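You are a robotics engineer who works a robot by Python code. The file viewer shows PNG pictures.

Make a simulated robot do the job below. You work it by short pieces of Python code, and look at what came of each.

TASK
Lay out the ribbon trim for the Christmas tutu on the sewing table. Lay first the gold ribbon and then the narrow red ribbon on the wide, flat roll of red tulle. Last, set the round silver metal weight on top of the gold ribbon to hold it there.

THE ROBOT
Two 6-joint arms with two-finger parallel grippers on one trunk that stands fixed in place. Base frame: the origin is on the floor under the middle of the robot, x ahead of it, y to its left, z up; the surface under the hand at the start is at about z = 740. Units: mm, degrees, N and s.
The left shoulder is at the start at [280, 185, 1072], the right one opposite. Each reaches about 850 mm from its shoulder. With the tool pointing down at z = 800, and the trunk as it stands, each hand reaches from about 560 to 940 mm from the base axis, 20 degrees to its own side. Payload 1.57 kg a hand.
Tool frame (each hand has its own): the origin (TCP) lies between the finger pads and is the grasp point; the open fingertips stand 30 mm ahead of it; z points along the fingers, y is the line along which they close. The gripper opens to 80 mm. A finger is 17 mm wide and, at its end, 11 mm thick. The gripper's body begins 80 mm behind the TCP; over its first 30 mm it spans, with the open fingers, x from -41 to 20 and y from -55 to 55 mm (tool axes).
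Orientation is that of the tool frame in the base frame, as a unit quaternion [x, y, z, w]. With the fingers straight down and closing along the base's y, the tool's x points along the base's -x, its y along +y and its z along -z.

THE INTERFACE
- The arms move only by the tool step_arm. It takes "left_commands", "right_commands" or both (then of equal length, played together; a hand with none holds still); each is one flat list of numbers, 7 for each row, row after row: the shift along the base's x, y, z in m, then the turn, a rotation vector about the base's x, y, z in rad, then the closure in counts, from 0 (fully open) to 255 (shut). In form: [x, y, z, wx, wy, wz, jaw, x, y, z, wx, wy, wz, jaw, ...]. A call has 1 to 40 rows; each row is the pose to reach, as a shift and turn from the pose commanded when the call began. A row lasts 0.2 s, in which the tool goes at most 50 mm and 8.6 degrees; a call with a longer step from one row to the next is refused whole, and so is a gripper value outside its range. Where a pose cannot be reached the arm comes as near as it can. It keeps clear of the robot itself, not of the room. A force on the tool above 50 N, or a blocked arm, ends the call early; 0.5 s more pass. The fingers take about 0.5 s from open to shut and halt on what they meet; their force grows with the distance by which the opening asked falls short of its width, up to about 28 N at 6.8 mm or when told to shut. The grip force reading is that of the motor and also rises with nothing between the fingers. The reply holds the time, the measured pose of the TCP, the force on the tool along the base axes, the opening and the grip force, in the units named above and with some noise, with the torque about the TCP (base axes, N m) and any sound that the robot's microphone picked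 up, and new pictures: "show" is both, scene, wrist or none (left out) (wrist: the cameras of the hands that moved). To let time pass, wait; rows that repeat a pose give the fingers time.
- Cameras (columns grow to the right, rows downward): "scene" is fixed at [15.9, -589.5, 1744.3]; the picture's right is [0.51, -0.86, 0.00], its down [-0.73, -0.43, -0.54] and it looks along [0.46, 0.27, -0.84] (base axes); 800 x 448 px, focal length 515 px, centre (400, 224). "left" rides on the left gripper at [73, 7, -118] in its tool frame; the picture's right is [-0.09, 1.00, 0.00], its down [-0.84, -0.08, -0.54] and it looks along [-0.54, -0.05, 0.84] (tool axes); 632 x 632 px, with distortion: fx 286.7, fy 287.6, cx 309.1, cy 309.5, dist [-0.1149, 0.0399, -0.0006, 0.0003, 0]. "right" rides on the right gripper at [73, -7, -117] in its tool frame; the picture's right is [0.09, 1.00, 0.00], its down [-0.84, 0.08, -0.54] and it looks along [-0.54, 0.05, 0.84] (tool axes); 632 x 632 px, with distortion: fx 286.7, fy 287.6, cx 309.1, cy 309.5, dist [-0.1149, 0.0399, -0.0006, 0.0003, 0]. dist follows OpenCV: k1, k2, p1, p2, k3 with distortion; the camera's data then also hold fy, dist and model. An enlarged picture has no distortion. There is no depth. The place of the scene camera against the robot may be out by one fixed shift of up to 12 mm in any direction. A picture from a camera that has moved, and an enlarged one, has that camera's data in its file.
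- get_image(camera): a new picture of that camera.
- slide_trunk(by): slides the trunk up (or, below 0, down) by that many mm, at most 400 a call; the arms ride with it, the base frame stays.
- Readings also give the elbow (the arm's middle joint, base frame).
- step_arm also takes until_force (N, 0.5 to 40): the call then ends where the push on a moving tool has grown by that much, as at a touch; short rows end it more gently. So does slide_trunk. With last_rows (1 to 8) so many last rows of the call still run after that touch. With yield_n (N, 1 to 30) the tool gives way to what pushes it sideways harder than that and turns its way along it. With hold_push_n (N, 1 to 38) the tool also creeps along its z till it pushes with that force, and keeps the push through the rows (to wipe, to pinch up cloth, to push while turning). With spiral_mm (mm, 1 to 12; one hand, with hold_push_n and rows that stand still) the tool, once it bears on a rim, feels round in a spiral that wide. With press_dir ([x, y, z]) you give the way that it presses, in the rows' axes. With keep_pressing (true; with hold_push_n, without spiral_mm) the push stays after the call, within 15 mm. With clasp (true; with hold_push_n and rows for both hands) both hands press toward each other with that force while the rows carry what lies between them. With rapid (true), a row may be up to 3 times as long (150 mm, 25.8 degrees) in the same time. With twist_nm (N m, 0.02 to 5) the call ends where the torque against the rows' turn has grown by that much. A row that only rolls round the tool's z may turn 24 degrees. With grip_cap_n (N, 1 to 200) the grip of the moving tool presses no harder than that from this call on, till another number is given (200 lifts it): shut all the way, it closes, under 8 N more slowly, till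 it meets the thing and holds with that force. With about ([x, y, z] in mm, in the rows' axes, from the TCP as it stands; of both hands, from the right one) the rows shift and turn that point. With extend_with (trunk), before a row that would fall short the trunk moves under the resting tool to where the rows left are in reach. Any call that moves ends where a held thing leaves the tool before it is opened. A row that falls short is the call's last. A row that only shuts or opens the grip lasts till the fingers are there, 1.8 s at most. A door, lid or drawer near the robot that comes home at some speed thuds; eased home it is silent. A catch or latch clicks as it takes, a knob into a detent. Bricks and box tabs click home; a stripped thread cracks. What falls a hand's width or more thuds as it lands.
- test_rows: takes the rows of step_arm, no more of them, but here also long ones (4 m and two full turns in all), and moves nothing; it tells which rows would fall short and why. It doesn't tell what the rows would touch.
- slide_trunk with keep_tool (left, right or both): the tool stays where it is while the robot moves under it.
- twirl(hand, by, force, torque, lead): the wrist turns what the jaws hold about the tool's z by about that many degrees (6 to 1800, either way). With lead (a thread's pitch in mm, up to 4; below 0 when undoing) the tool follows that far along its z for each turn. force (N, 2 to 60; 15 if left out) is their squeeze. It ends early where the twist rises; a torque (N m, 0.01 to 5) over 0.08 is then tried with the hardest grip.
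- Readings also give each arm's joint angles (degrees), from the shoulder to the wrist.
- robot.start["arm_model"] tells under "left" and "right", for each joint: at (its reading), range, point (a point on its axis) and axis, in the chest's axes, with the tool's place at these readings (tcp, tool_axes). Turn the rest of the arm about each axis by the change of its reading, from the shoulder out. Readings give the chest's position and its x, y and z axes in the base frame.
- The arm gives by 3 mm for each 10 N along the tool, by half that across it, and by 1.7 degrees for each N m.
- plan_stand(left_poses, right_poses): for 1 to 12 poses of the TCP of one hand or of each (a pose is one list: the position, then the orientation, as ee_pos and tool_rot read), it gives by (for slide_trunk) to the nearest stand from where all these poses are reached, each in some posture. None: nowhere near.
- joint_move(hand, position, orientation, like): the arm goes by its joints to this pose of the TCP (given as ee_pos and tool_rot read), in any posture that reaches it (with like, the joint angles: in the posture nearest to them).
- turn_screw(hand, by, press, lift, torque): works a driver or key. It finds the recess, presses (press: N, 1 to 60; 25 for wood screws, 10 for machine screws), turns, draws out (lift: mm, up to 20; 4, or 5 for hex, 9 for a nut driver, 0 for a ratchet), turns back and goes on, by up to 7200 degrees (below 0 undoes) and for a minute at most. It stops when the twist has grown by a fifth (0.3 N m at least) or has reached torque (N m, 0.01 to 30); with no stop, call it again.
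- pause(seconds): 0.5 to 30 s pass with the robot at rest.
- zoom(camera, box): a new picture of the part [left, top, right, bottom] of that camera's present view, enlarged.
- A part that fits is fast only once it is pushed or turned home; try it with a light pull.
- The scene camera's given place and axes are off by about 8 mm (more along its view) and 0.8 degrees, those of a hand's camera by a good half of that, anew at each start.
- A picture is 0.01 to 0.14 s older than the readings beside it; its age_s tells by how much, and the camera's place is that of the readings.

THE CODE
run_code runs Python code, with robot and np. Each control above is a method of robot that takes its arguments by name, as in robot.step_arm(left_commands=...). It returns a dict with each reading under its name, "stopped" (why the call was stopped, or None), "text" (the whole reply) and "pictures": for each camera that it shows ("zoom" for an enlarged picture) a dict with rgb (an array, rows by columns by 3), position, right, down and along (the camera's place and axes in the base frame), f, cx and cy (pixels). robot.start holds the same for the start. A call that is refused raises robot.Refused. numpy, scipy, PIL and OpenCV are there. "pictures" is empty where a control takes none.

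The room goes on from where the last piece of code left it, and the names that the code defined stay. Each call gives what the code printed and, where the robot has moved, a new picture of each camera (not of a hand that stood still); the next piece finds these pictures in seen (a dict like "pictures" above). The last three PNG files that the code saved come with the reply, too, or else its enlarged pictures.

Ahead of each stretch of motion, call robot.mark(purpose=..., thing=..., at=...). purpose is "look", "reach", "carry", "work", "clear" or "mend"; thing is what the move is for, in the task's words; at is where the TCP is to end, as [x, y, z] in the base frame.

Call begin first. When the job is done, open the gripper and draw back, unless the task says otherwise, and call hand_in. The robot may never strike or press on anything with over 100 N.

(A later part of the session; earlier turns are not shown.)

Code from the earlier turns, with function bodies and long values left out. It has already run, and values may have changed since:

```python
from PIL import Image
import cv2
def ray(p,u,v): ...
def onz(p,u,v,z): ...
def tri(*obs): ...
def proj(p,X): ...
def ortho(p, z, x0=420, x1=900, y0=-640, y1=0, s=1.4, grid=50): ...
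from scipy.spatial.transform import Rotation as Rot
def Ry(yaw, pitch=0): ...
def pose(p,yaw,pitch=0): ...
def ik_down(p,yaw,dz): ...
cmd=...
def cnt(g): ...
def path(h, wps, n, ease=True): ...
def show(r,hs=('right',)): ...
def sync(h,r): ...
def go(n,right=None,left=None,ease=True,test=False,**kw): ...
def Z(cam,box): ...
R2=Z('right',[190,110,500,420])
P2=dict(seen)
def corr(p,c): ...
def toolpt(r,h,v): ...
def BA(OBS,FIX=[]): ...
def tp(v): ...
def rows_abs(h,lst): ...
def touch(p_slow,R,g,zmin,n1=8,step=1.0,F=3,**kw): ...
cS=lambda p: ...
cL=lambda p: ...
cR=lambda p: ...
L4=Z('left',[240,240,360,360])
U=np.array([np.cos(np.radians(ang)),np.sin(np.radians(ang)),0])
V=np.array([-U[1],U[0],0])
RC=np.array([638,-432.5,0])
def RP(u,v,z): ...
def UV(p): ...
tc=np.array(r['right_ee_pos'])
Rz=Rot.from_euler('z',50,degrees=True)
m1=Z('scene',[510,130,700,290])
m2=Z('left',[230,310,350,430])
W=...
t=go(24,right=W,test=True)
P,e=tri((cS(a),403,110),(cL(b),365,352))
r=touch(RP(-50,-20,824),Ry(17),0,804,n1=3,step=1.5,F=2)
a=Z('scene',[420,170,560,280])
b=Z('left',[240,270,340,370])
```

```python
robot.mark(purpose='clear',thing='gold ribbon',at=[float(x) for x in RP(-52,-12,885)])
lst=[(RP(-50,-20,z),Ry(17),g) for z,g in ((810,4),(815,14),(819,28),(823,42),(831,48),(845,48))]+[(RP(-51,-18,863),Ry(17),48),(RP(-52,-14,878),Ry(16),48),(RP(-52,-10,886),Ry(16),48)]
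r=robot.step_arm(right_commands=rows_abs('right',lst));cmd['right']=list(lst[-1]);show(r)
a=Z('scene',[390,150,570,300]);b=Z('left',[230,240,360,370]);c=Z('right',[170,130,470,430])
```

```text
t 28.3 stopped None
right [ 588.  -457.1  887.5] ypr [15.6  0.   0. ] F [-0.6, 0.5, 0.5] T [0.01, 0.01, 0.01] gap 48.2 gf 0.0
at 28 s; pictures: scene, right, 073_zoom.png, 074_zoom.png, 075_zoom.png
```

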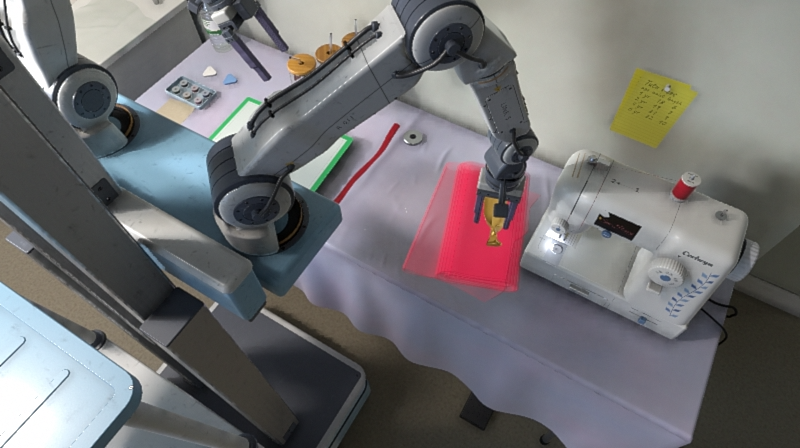

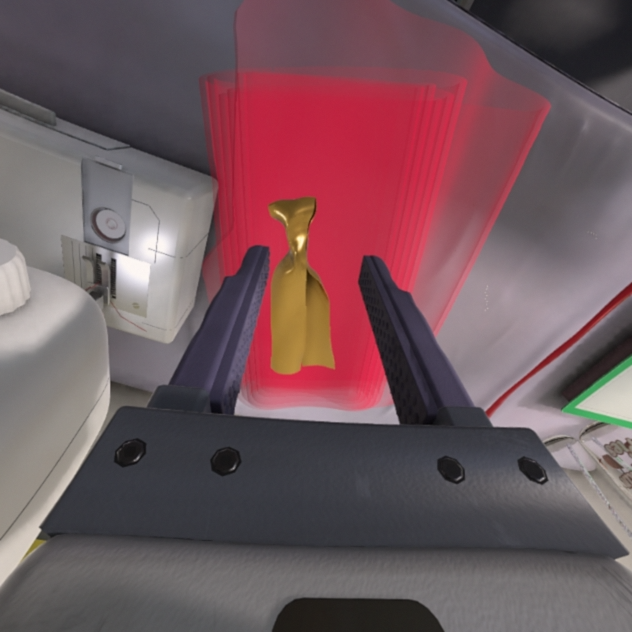

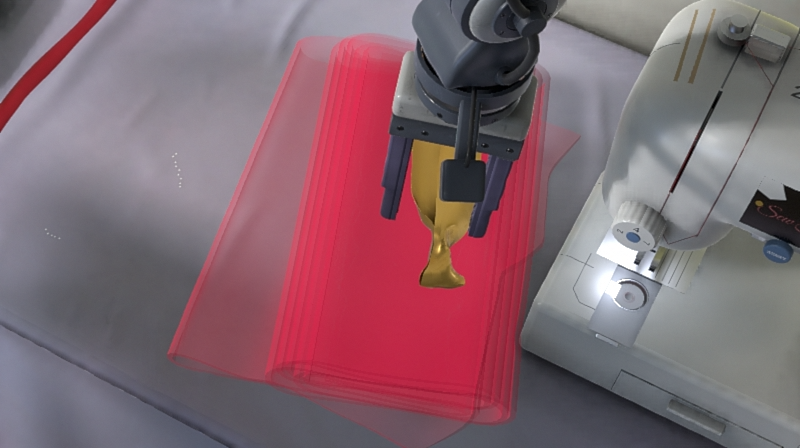

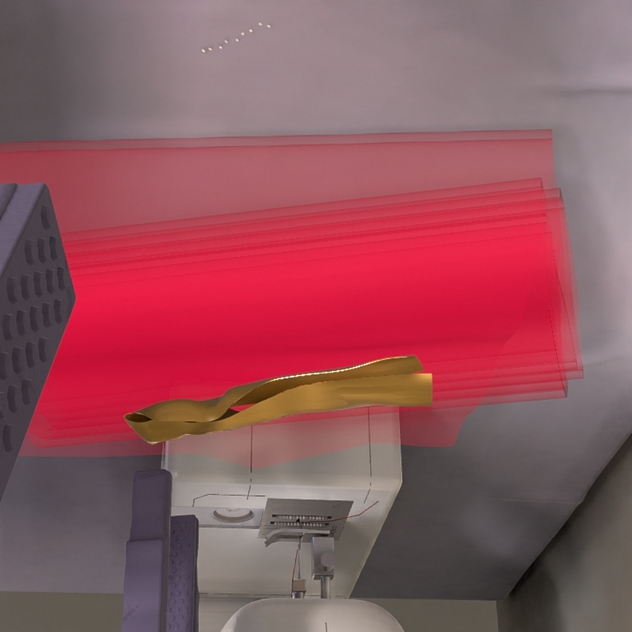

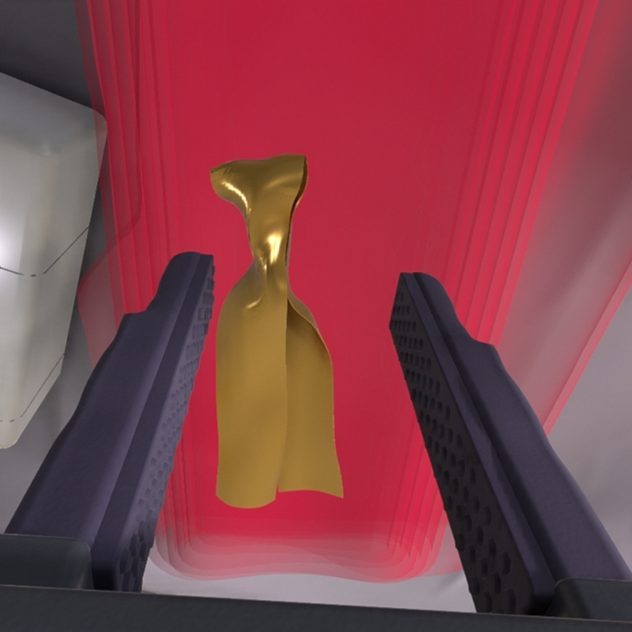

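```python
G=(a,b,c)
for n,obs in (('end l',((cL(b),415,356),(cR(c),343,498))),('end top l',((cL(b),432,374),(cR(c),276,500))),('end top r',((cL(b),432,404),(cR(c),217,496))),('fold l',((cL(b),124,417),(cR(c),305,156),(cS(a),419,285))),('fold r',((cL(b),148,442),(cR(c),210,172),(cS(a),465,282)))):
    P,e=tri(*obs);print(n,P,e,UV(P))
Image.fromarray(ortho(cR(P2['right']),741,480,700,-160,-30,s=4,grid=20)).save('o1.png')
W=[([560,-300,885],Ry(9),42),([540,-150,860],Ry(1),38),([536,-98,815],Ry(0),38)]
t=go(14,right=W,test=True)
if 'every row' in t['text']:
    robot.mark(purpose='reach',thing='narrow red ribbon',at=[536,-98,770])
    r=go(14,right=W)
    c=Z('right',[170,130,470,430]);Image.fromarray(c['rgb']).save('o2.png')
    Image.fromarray(ortho(cR(c),741,480,700,-160,-30,s=4,grid=20)).save('o3.png')
```

```text
end l [ 702.8 -391.8  806.6] [0.4, 0.4] [ 74.1  18.9 806.6]
end top l [ 718.2 -419.6  802.1] [0.6, 0.6] [ 80.3 -12.2 802.1]
end top r [ 723.6 -447.6  804.9] [0.3, 0.3] [ 76.9 -40.5 804.9]
fold l [ 563.8 -465.6  808.6] [0.6, 1.8, 1.6] [-80.8  -8.8 808.6]
fold r [ 578.5 -492.6  811.1] [2.1, 2.0, 0.7] [-75.  -39.  811.1]
every row is in reach
t 31.7 stopped None
right [533.1 -99.3 814.7] ypr [-0.   0.1 -0.1] F [-0.2, -0.1, 0.3] T [-0.02, 0.03, 0.01] gap 39.1 gf 0.1
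at 32 s; pictures: scene, right, o1.png, o2.png, o3.png
```

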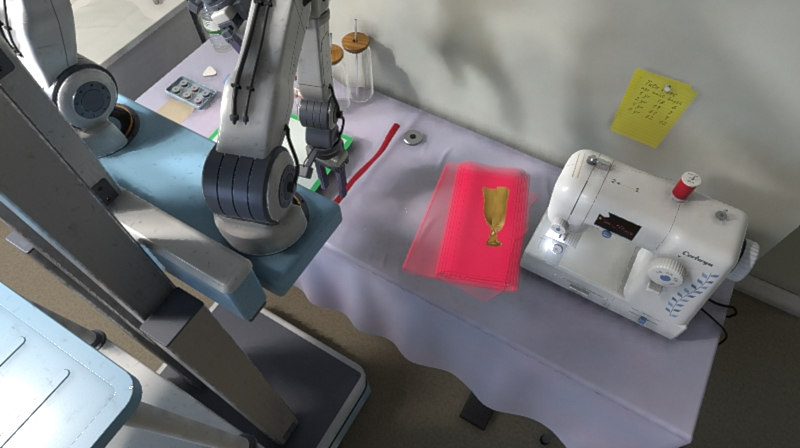

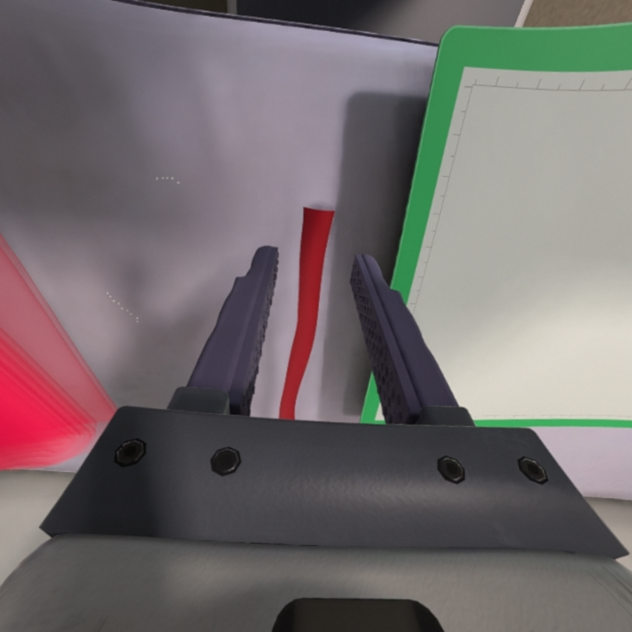

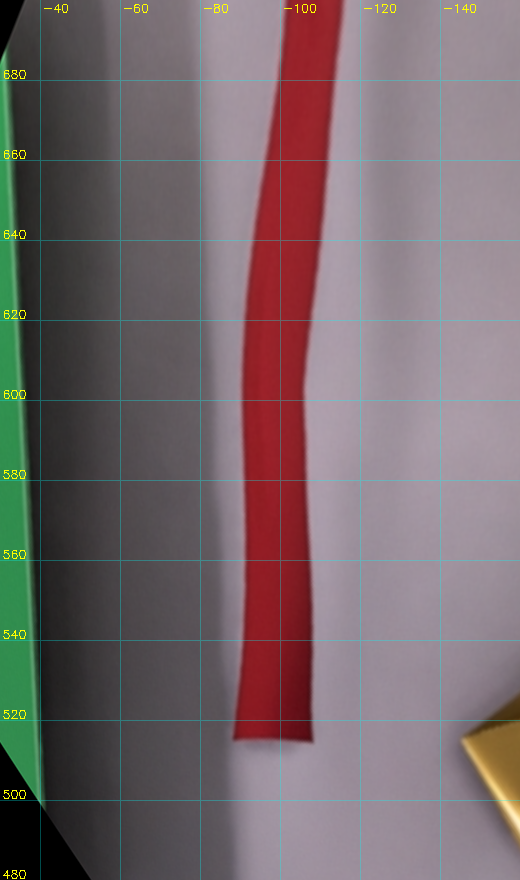

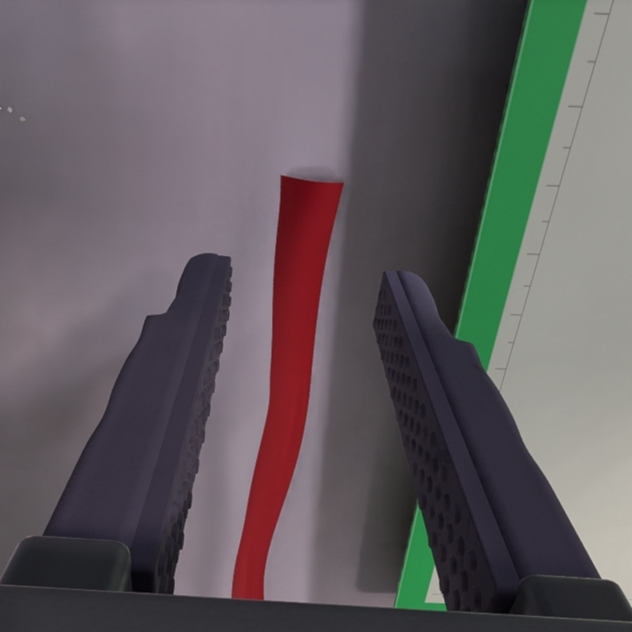

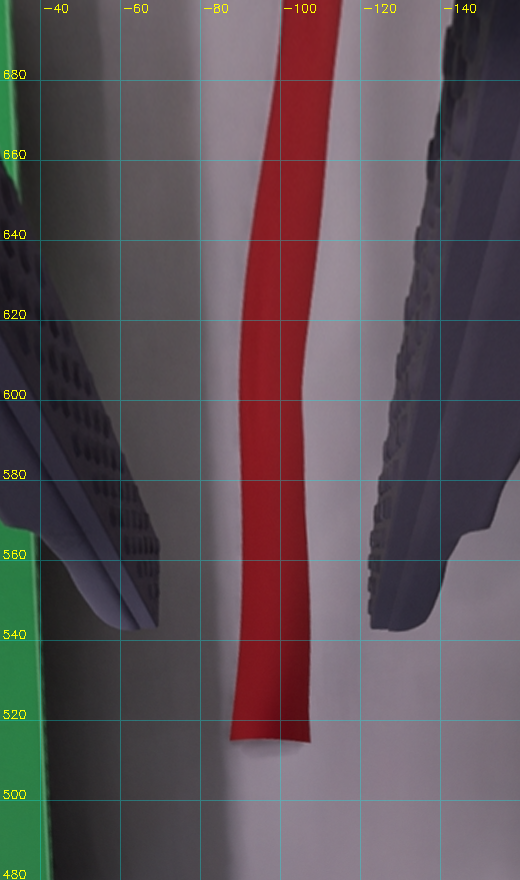

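```python
robot.mark(purpose='reach',thing='narrow red ribbon',at=[538,-98.7,770])
r=touch([538,-98.7,774],Ry(0),36,765,n1=8)
r=robot.step_arm(right_commands=[0,0,0,0,0,0,255],grip_cap_n=12,hold_push_n=2.5);show(r);sync('right',r);cmd['right'][2]=0
a=Z('right',[240,190,400,350]);b=Z('left',[200,130,320,250])
```

```text
t 35.2 stopped stopped in row 15 (right hand): the force on the tool changed by as much as was asked; the commanded pose now lies on the row's line, as far along as the tool got
right [538.2 -99.2 769.4] ypr [-0.   0.1 -0.1] F [0.3, -0.6, 0.7] T [0.01, 0.01, 0.02] gap 36.1 gf 0.2
t 37.5 stopped None
right [537.3 -98.7 769.1] ypr [0. 0. 0.] F [0.7, 0.2, 4.0] T [0.02, -0.01, 0.05] gap 1.9 gf 11.4
at 38 s; pictures: scene, right, 083_zoom.png, 084_zoom.png
```

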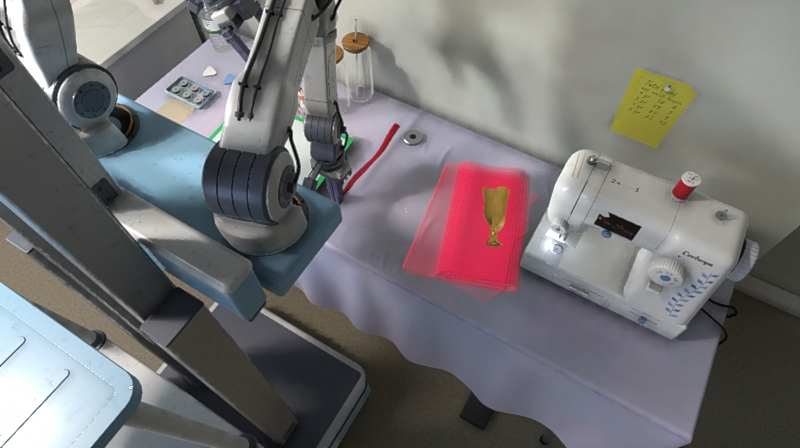

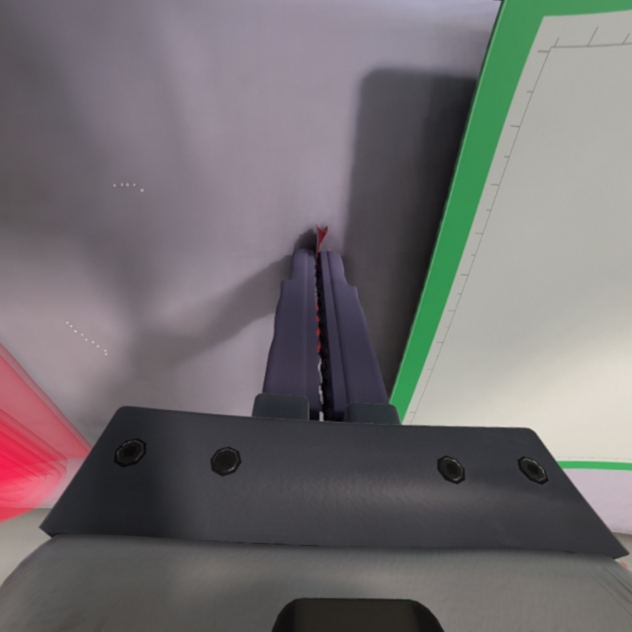

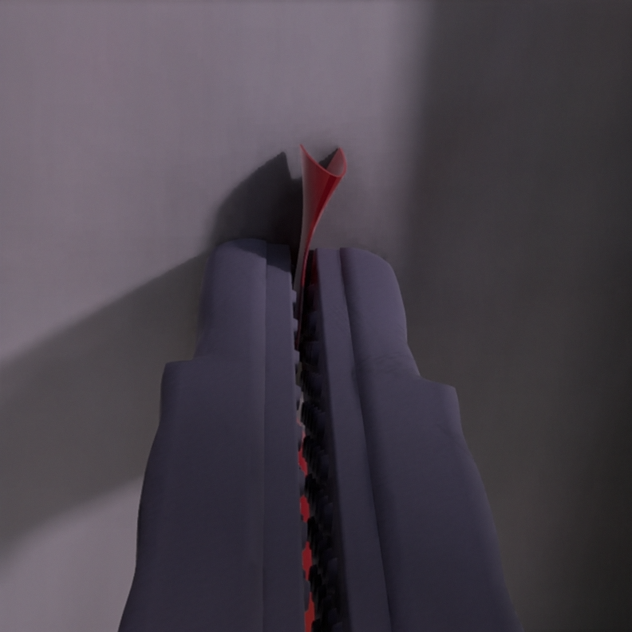

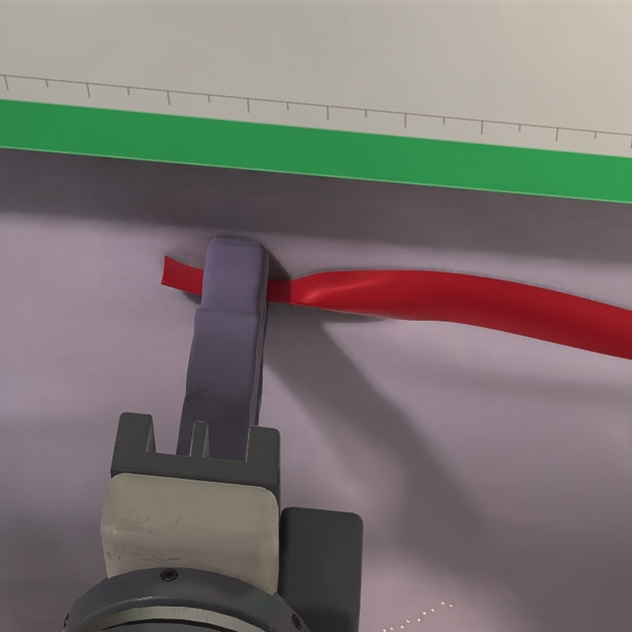

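```python
W=[([558,-99,850],Ry(0),0),([610,-103,985],Ry(2),0),([655,-150,1105],Ry(8),0)]
t=go(16,right=W,test=True)
if 'every row' in t['text']:
    robot.mark(purpose='carry',thing='narrow red ribbon',at=[float(x) for x in RP(-128,40,830)])
    r=go(16,right=W,grip_cap_n=15)
    a=Z('scene',[300,60,560,220]);b=Z('left',[230,190,490,450]);c=Z('right',[170,130,470,430])
```

```text
every row is in reach
t 41.1 stopped None
right [ 654.7 -148.9 1105.2] ypr [ 7.6 -0.   0.3] F [0.5, -0.6, 0.7] T [-0.01, -0.02, 0.01] gap 1.8 gf 13.9
at 43 s; pictures: scene, right, 088_zoom.png, 089_zoom.png, 090_zoom.png
```

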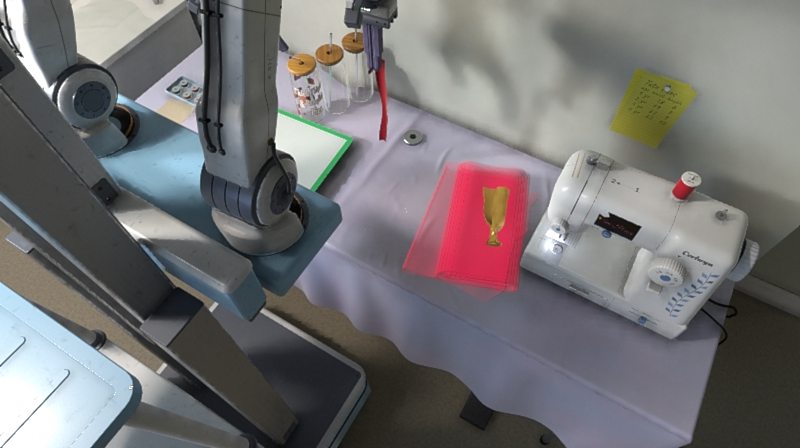

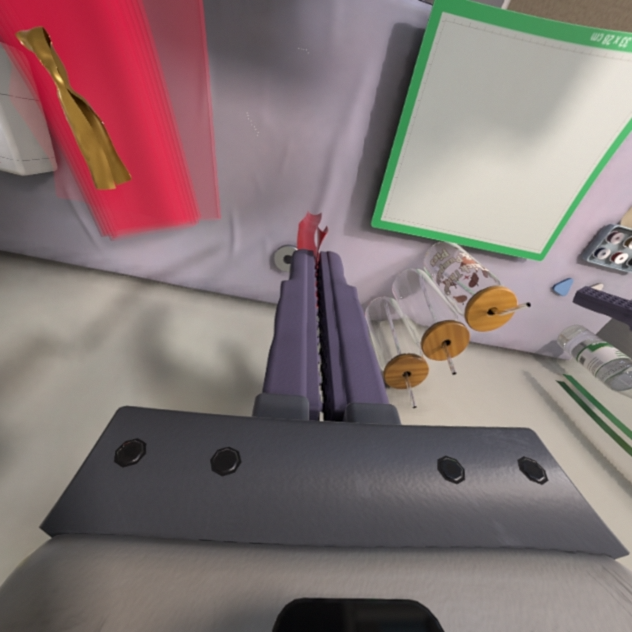

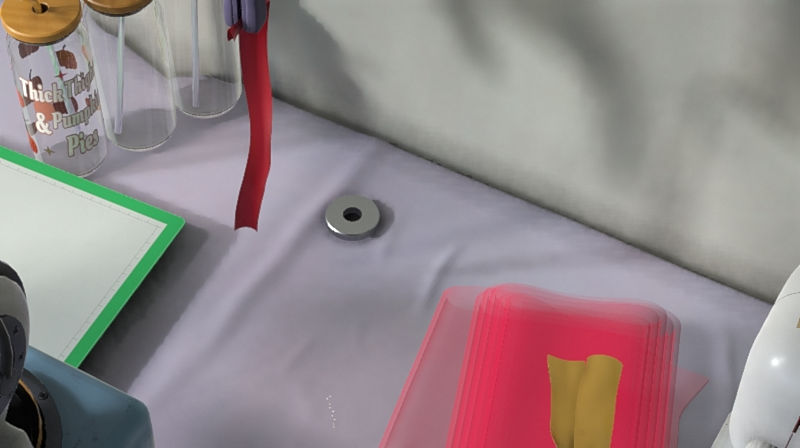

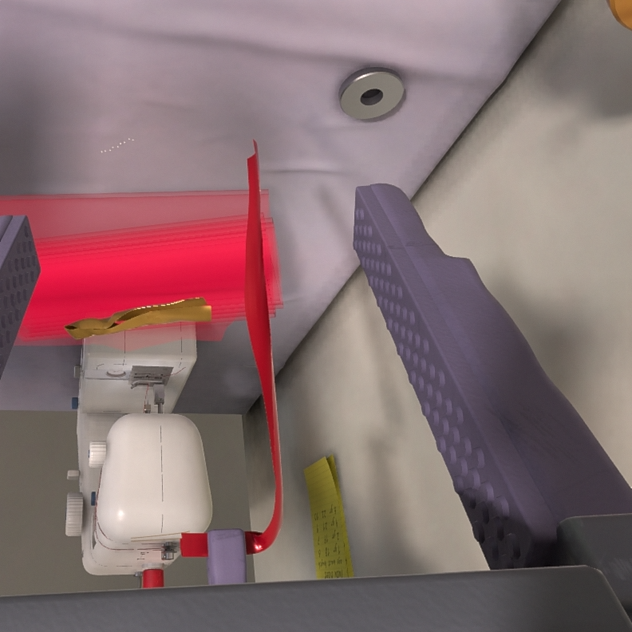

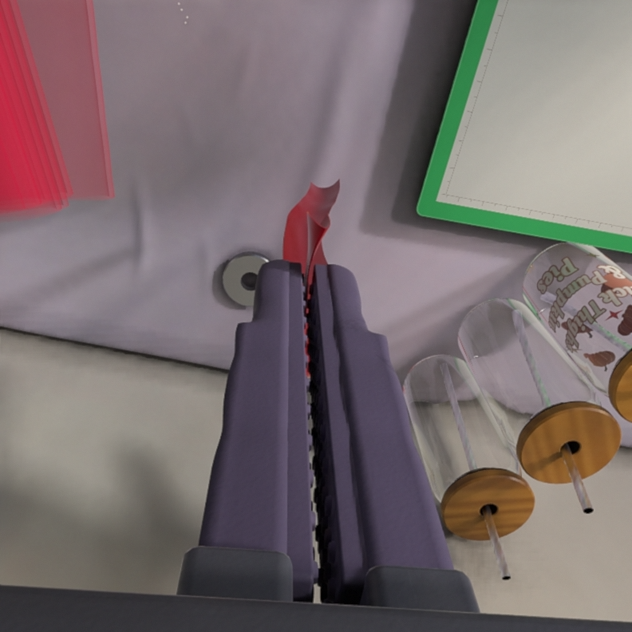

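```python
tc=np.array(r['right_ee_pos']);Rz=Rot.from_euler('z',-7.6,degrees=True)
for n,obs in (('l',((cS(a),234,229),(cL(b),253,140),(cR(c),339,180))),('r',((cS(a),257,231),(cL(b),247,158),(cR(c),311,183)))):
    P,e=tri(*obs);print(n,P,e,Rz.apply(P-tc))
print('weight',tri((cS(a),352,214),(cL(b),372,97)))
def orthoUV(p,z,u0=-190,u1=190,v0=-120,v1=130,s=1.7,grid=50):
    H=int((u1-u0)*s);W=int((v1-v0)*s)
    A,B=np.meshgrid(u1-np.arange(H)/s,v1-np.arange(W)/s,indexing='ij')
    Pts=RC+A.reshape(-1,1)*U+B.reshape(-1,1)*V+[0,0,z]
    uv=proj(p,Pts).reshape(H,W,2).astype(np.float32)
    im=cv2.remap(np.ascontiguousarray(p['rgb']),uv[...,0],uv[...,1],cv2.INTER_CUBIC);ov=im.copy()
    for x in range(-150,u1,grid):
        k=int((u1-x)*s);cv2.line(ov,(0,k),(W,k),(0,255,255),1)
        for I in (im,ov):cv2.putText(I,str(x),(2,k-2),0,0.4,(255,255,0),1)
    for y in range(-100,v1,grid):
        k=int((v1-y)*s);cv2.line(ov,(k,0),(k,H),(0,255,255),1)
        for I in (im,ov):cv2.putText(I,str(y),(k+2,12),0,0.4,(255,255,0),1)
    return cv2.addWeighted(im,0.75,ov,0.25,0)
s5=Z('scene',[390,150,570,300]);r5=Z('right',[0,0,260,260]);l5=Z('left',[230,240,360,370])
Image.fromarray(np.hstack([orthoUV(cS(s5),798),orthoUV(cR(r5),798),orthoUV(cR(R2),785)])).save('o1.png')
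Image.fromarray(s5['rgb']).save('o2.png');Image.fromarray(r5['rgb']).save('o3.png')
```

```text
l [ 675.3 -117.1  836.5] [8.3, 6.6, 3.3] [  24.6   28.8 -268.7]
r [ 679.4 -135.1  837.4] [6.1, 3.7, 4.7] [  26.3   10.4 -267.8]
weight (array([ 797.8, -158.6,  747.6]), [0.0, 0.0])
at 47 s; pictures: o1.png, o2.png, o3.png
```

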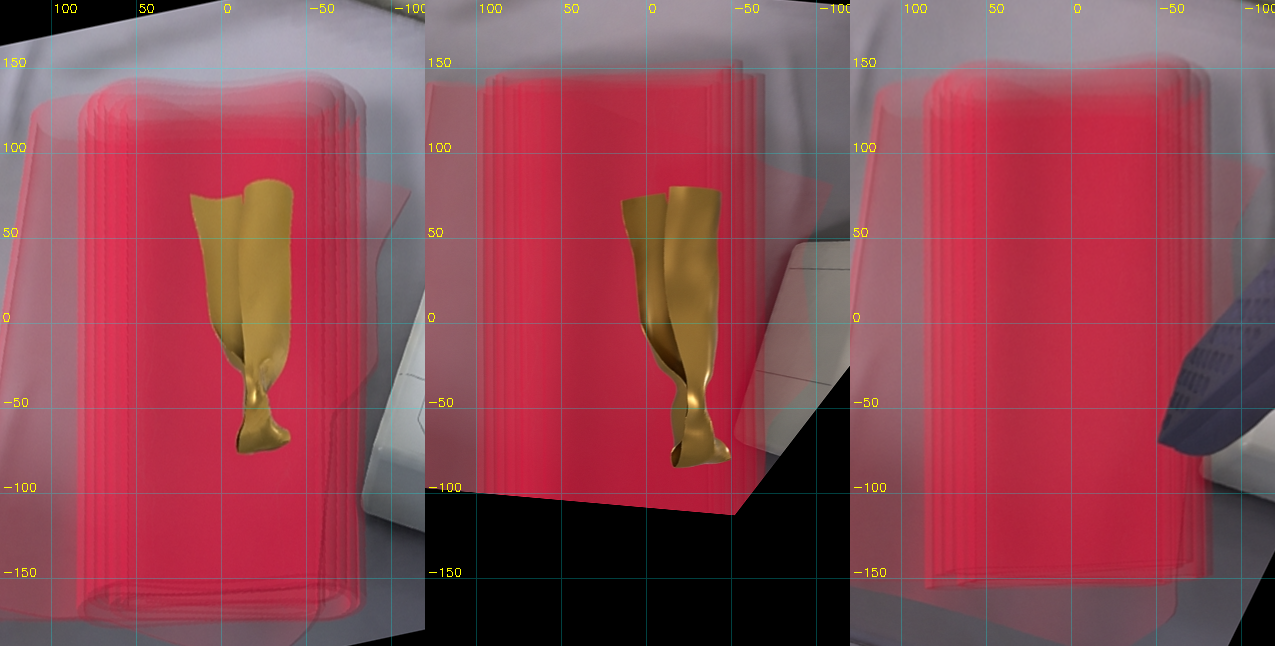

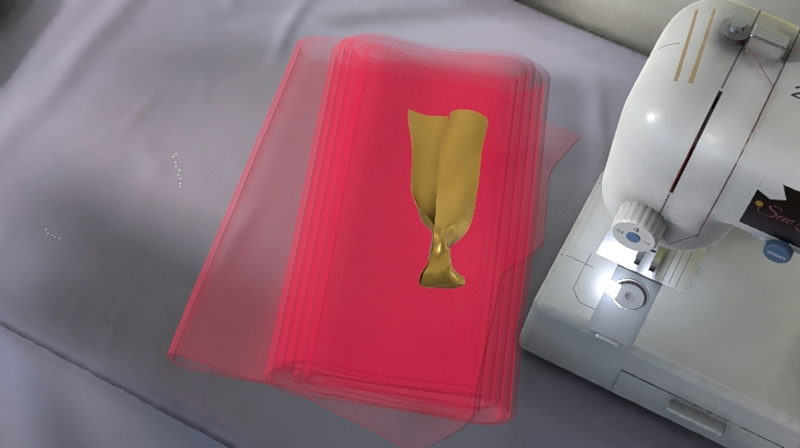

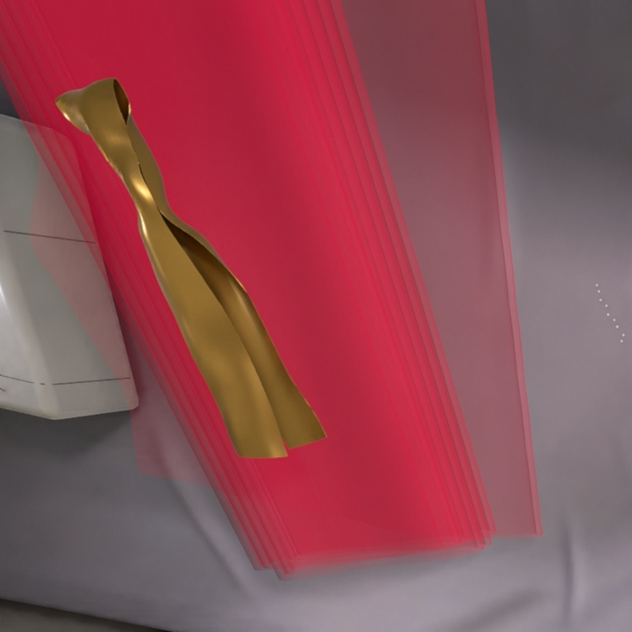

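```python
a=Z('scene',[300,60,560,220]);b=Z('left',[230,190,490,450]);c=Z('right',[170,130,470,430])
W=[(RP(116,33,1086),Ry(17.8),0)]
t=go(14,right=W,test=True)
if 'every row' in t['text']:
    r=go(14,right=W)
    a=Z('scene',[390,60,590,230]);b=Z('left',[230,230,430,430]);c=Z('right',[170,130,470,430])
```

```text
every row is in reach
t 49.8 stopped None
right [ 739.  -365.8 1085.3] ypr [17.6 -0.   0.2] F [-0.1, 0.1, 0.2] T [0.01, 0.01, -0.01] gap 1.8 gf 13.5
at 52 s; pictures: scene, right, 100_zoom.png, 101_zoom.png, 102_zoom.png
```

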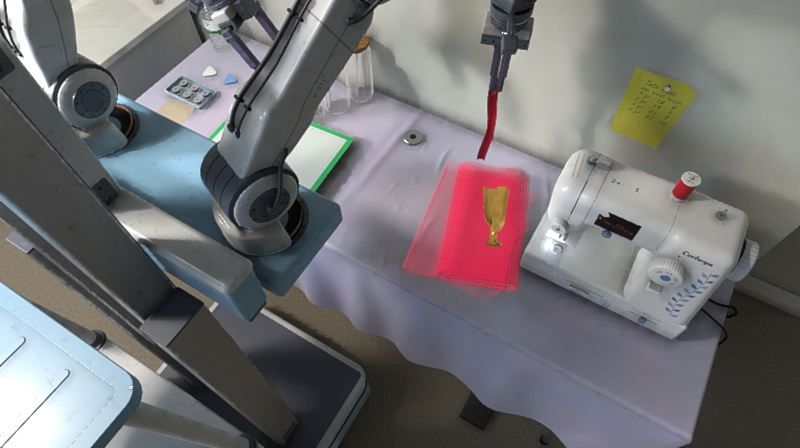

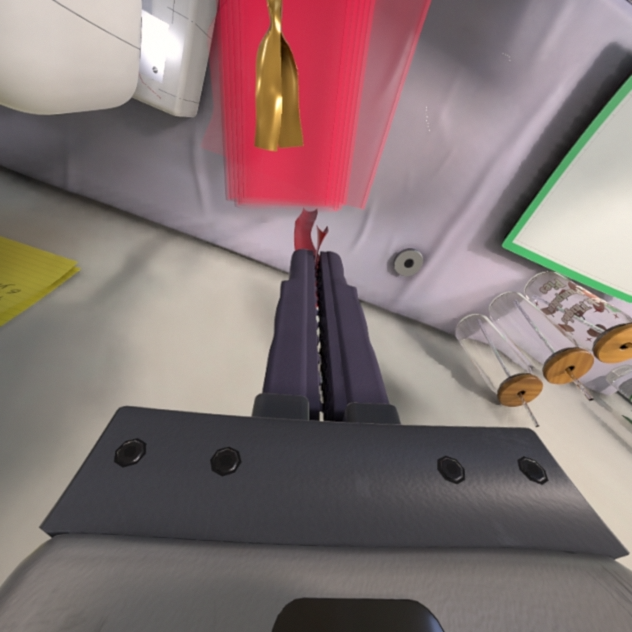

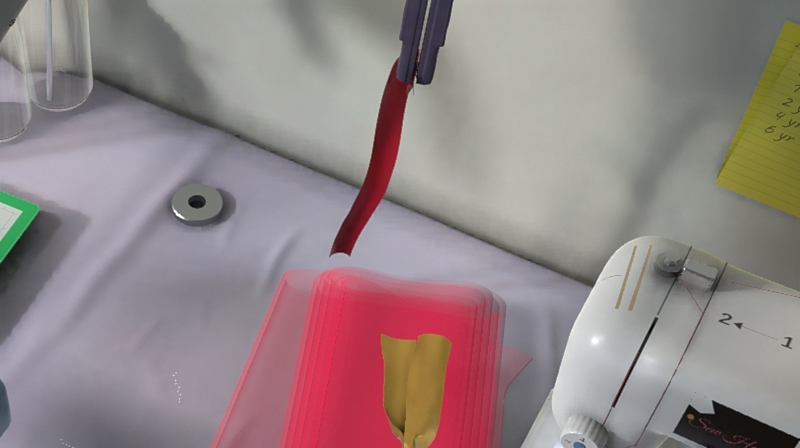

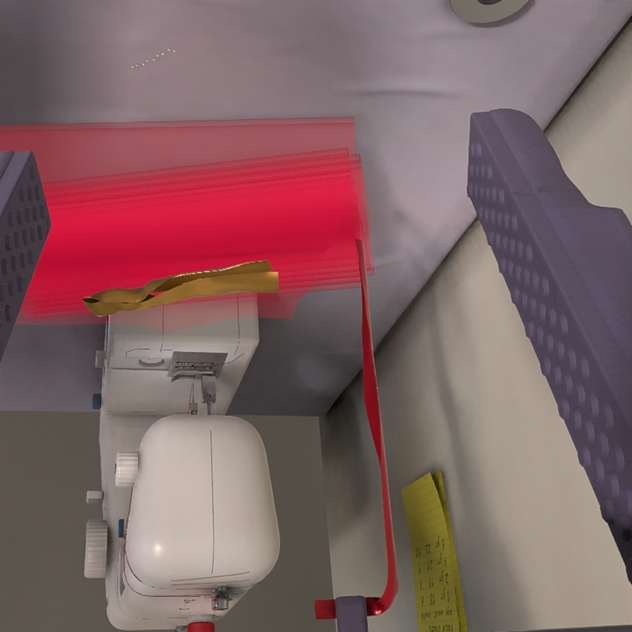

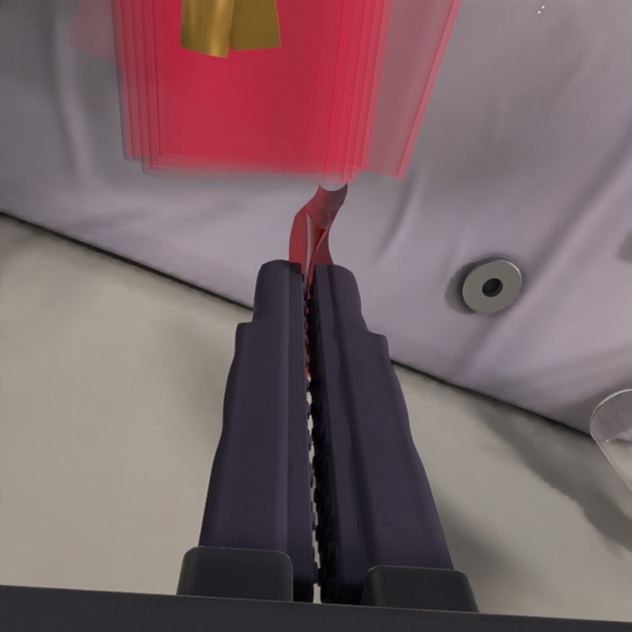

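```python
print(UV(tri((cS(a),340,254),(cL(b),358,240),(cR(c),333,187))[0]))
ims=[]
for i in range(4):
    c=Z('right',[260,160,360,260]);ims.append(orthoUV(cR(c),817,100,190,0,90,s=3.5))
Image.fromarray(np.hstack(ims)).save('o1.png')
```

```text
[144.1  61.8 818.7]
at 56 s; pictures: o1.png
```

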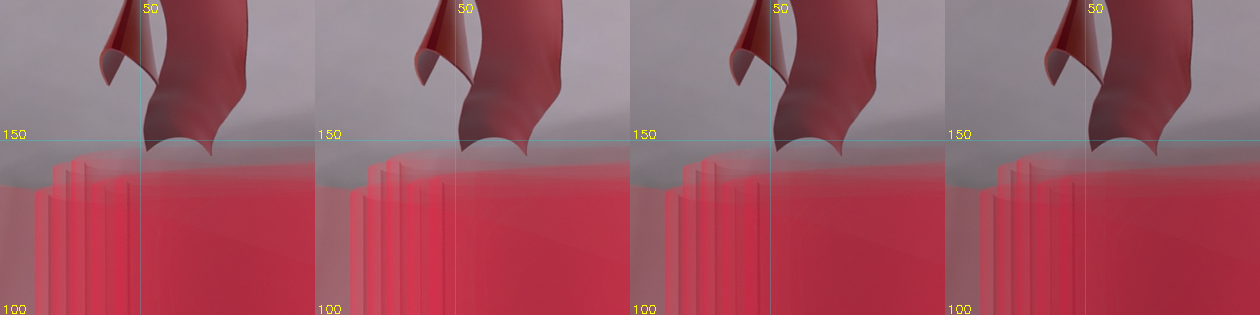

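```python
W=[(RP(101,34,1066),Ry(17.8),0),(RP(62,37,1038),Ry(17.8),0),(RP(5,41,995),Ry(17.8),0),(RP(-50,43,940),Ry(17.8),0)]
t=go(18,right=W,test=True)
if 'every row' in t['text']:
    robot.mark(purpose='carry',thing='narrow red ribbon',at=[float(x) for x in RP(-135,43,830)])
    r=go(18,right=W)
    a=Z('scene',[390,130,570,300]);b=Z('left',[220,240,380,400]);c=Z('right',[170,130,470,430])
```

```text
every row is in reach
t 60.4 stopped None
right [ 577.4 -407.3  940. ] ypr [17.6  0.3  0.2] F [0.7, 0.4, 0.2] T [0.0, -0.01, -0.02] gap 1.8 gf 14.1
at 60 s; pictures: scene, right, 110_zoom.png, 111_zoom.png, 112_zoom.png
```

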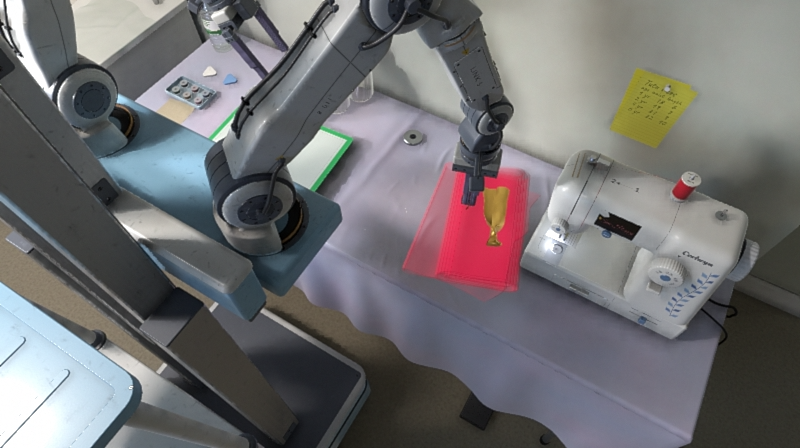

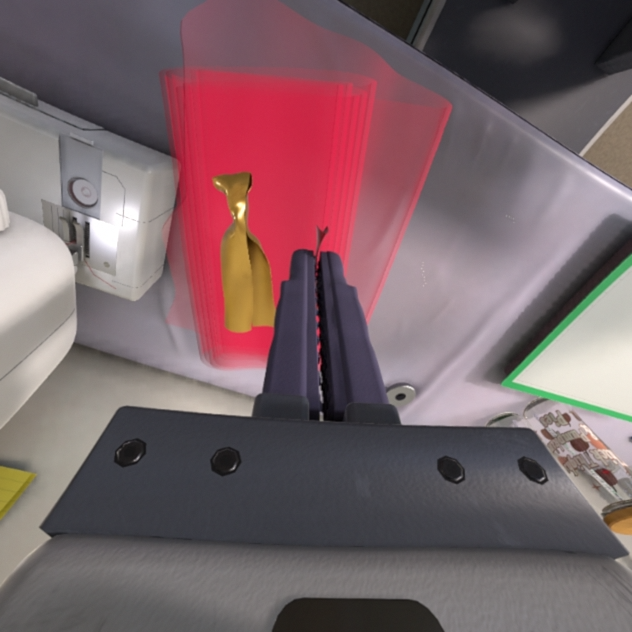

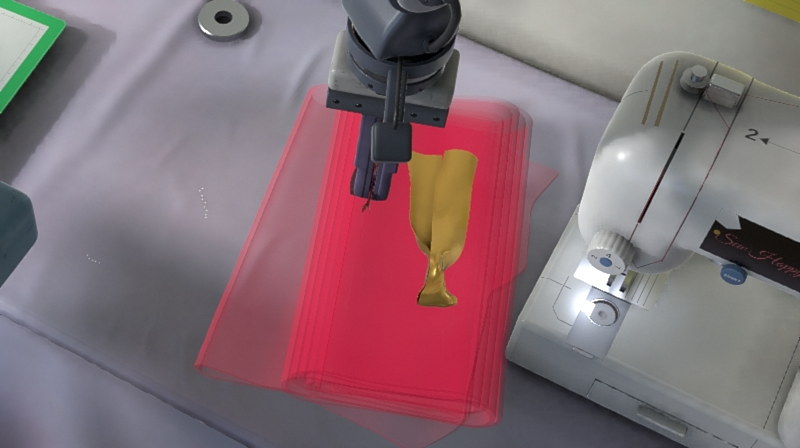

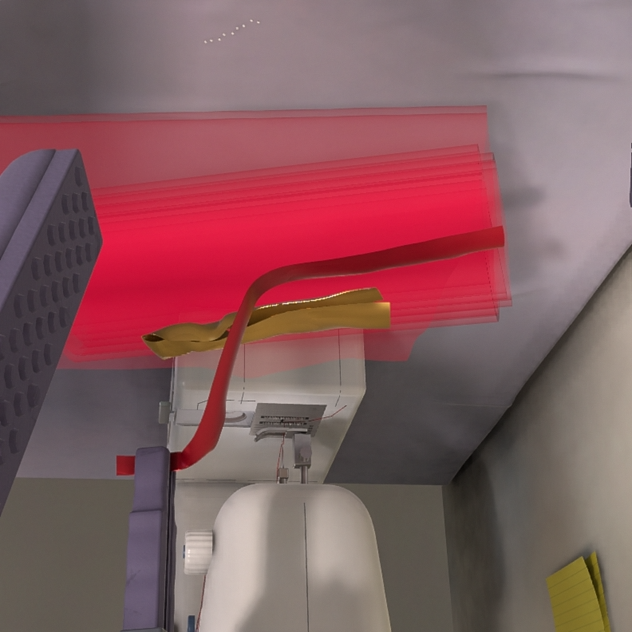

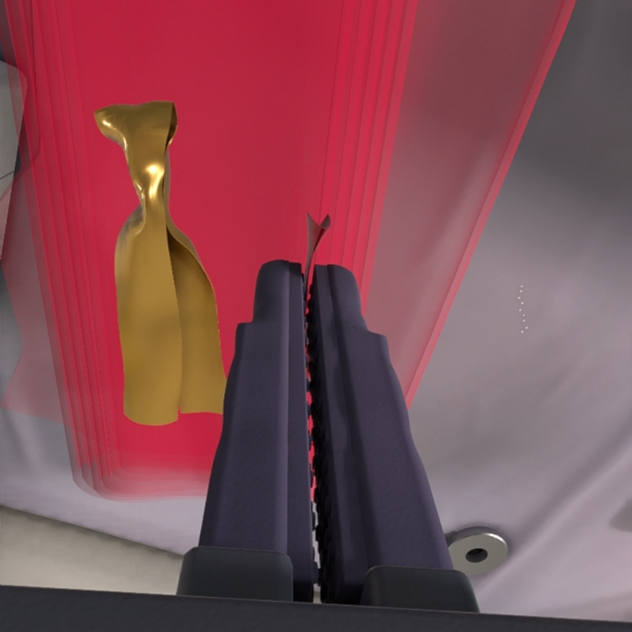

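```python
for z in (790,795,800): print(UV(onz(cL(b),503,236,z)),UV(onz(cL(b),340,266,z)))
W=[(RP(-98,42,885),Ry(17.8),0),(RP(-126,41,848),Ry(17.8),0),(RP(-133,41,829),Ry(17.8),0)]
t=go(12,right=W,test=True)
if 'every row' in t['text']:
    r=go(12,right=W)
    a=Z('scene',[390,150,570,300]);b=Z('left',[200,230,370,400]);c=Z('right',[170,130,470,430])
```

```text
[153.8  35.5 790. ] [ 53.2  21.3 790. ]
[153.3  44.1 795. ] [ 54.3  30.  795. ]
[152.9  52.6 800. ] [ 55.3  38.7 800. ]
every row is in reach
t 63.2 stopped None
right [ 500.4 -434.7  829.9] ypr [17.6  0.2  0.1] F [0.0, -0.6, 0.9] T [-0.01, 0.01, -0.01] gap 1.8 gf 14.3
at 63 s; pictures: scene, right, 116_zoom.png, 117_zoom.png, 118_zoom.png
```

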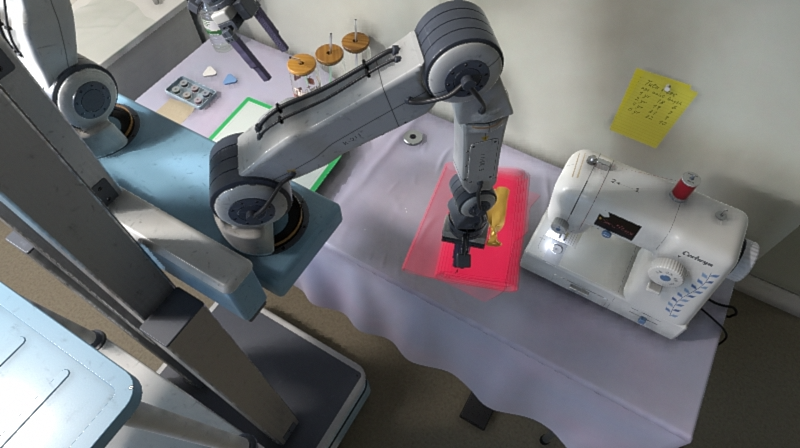

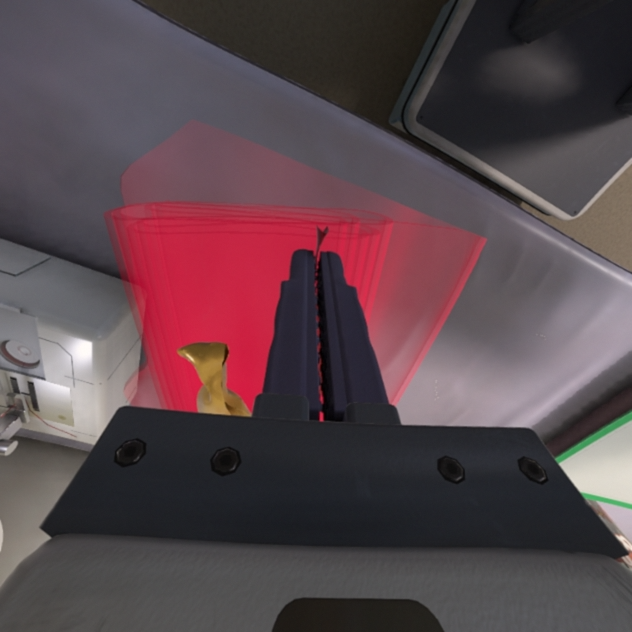

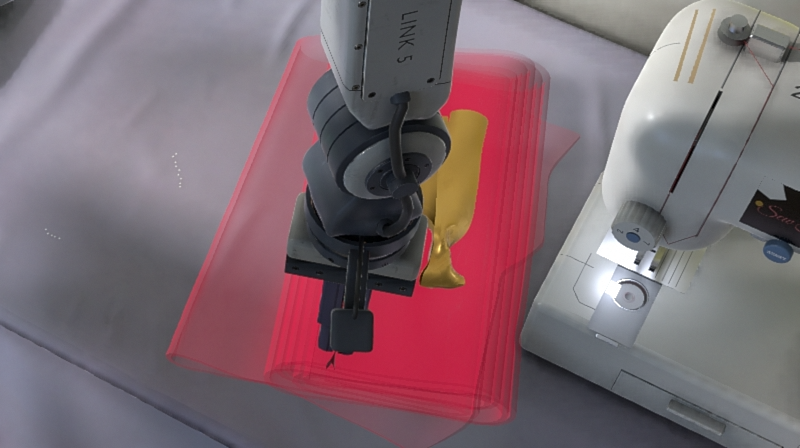

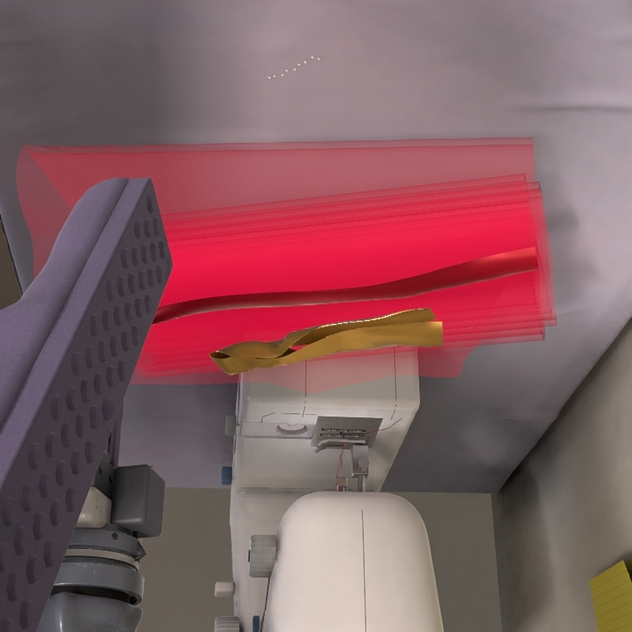

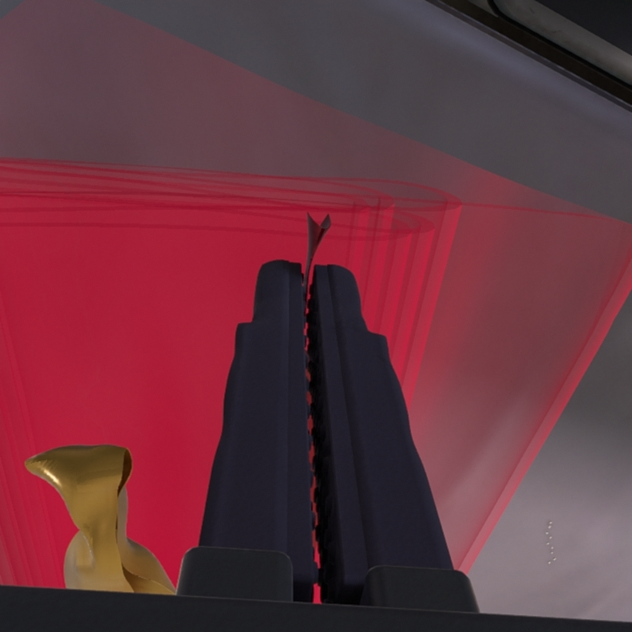

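```python
robot.mark(purpose='clear',thing='narrow red ribbon',at=[float(x) for x in RP(-112,60,890)])
lst=[(RP(-133,41,z),Ry(17.8),g) for z,g in ((829,8),(829,20),(831,30),(837,34),(850,36))]+[(RP(-128,45,868),Ry(17),42),(RP(-119,53,883),Ry(16),48),(RP(-112,60,890),Ry(15),52)]
r=robot.step_arm(right_commands=rows_abs('right',lst));cmd['right']=list(lst[-1]);show(r)
a=Z('scene',[390,150,570,300]);b=Z('left',[200,230,370,400]);c=Z('right',[130,110,470,450])
```

```text
t 65.7 stopped None
right [ 512.  -410.1  890.7] ypr [14.8  0.3 -0.2] F [0.2, -0.4, 0.6] T [-0.01, -0.01, 0.0] gap 51.8 gf 0.0
at 66 s; pictures: scene, right, 121_zoom.png, 122_zoom.png, 123_zoom.png
```

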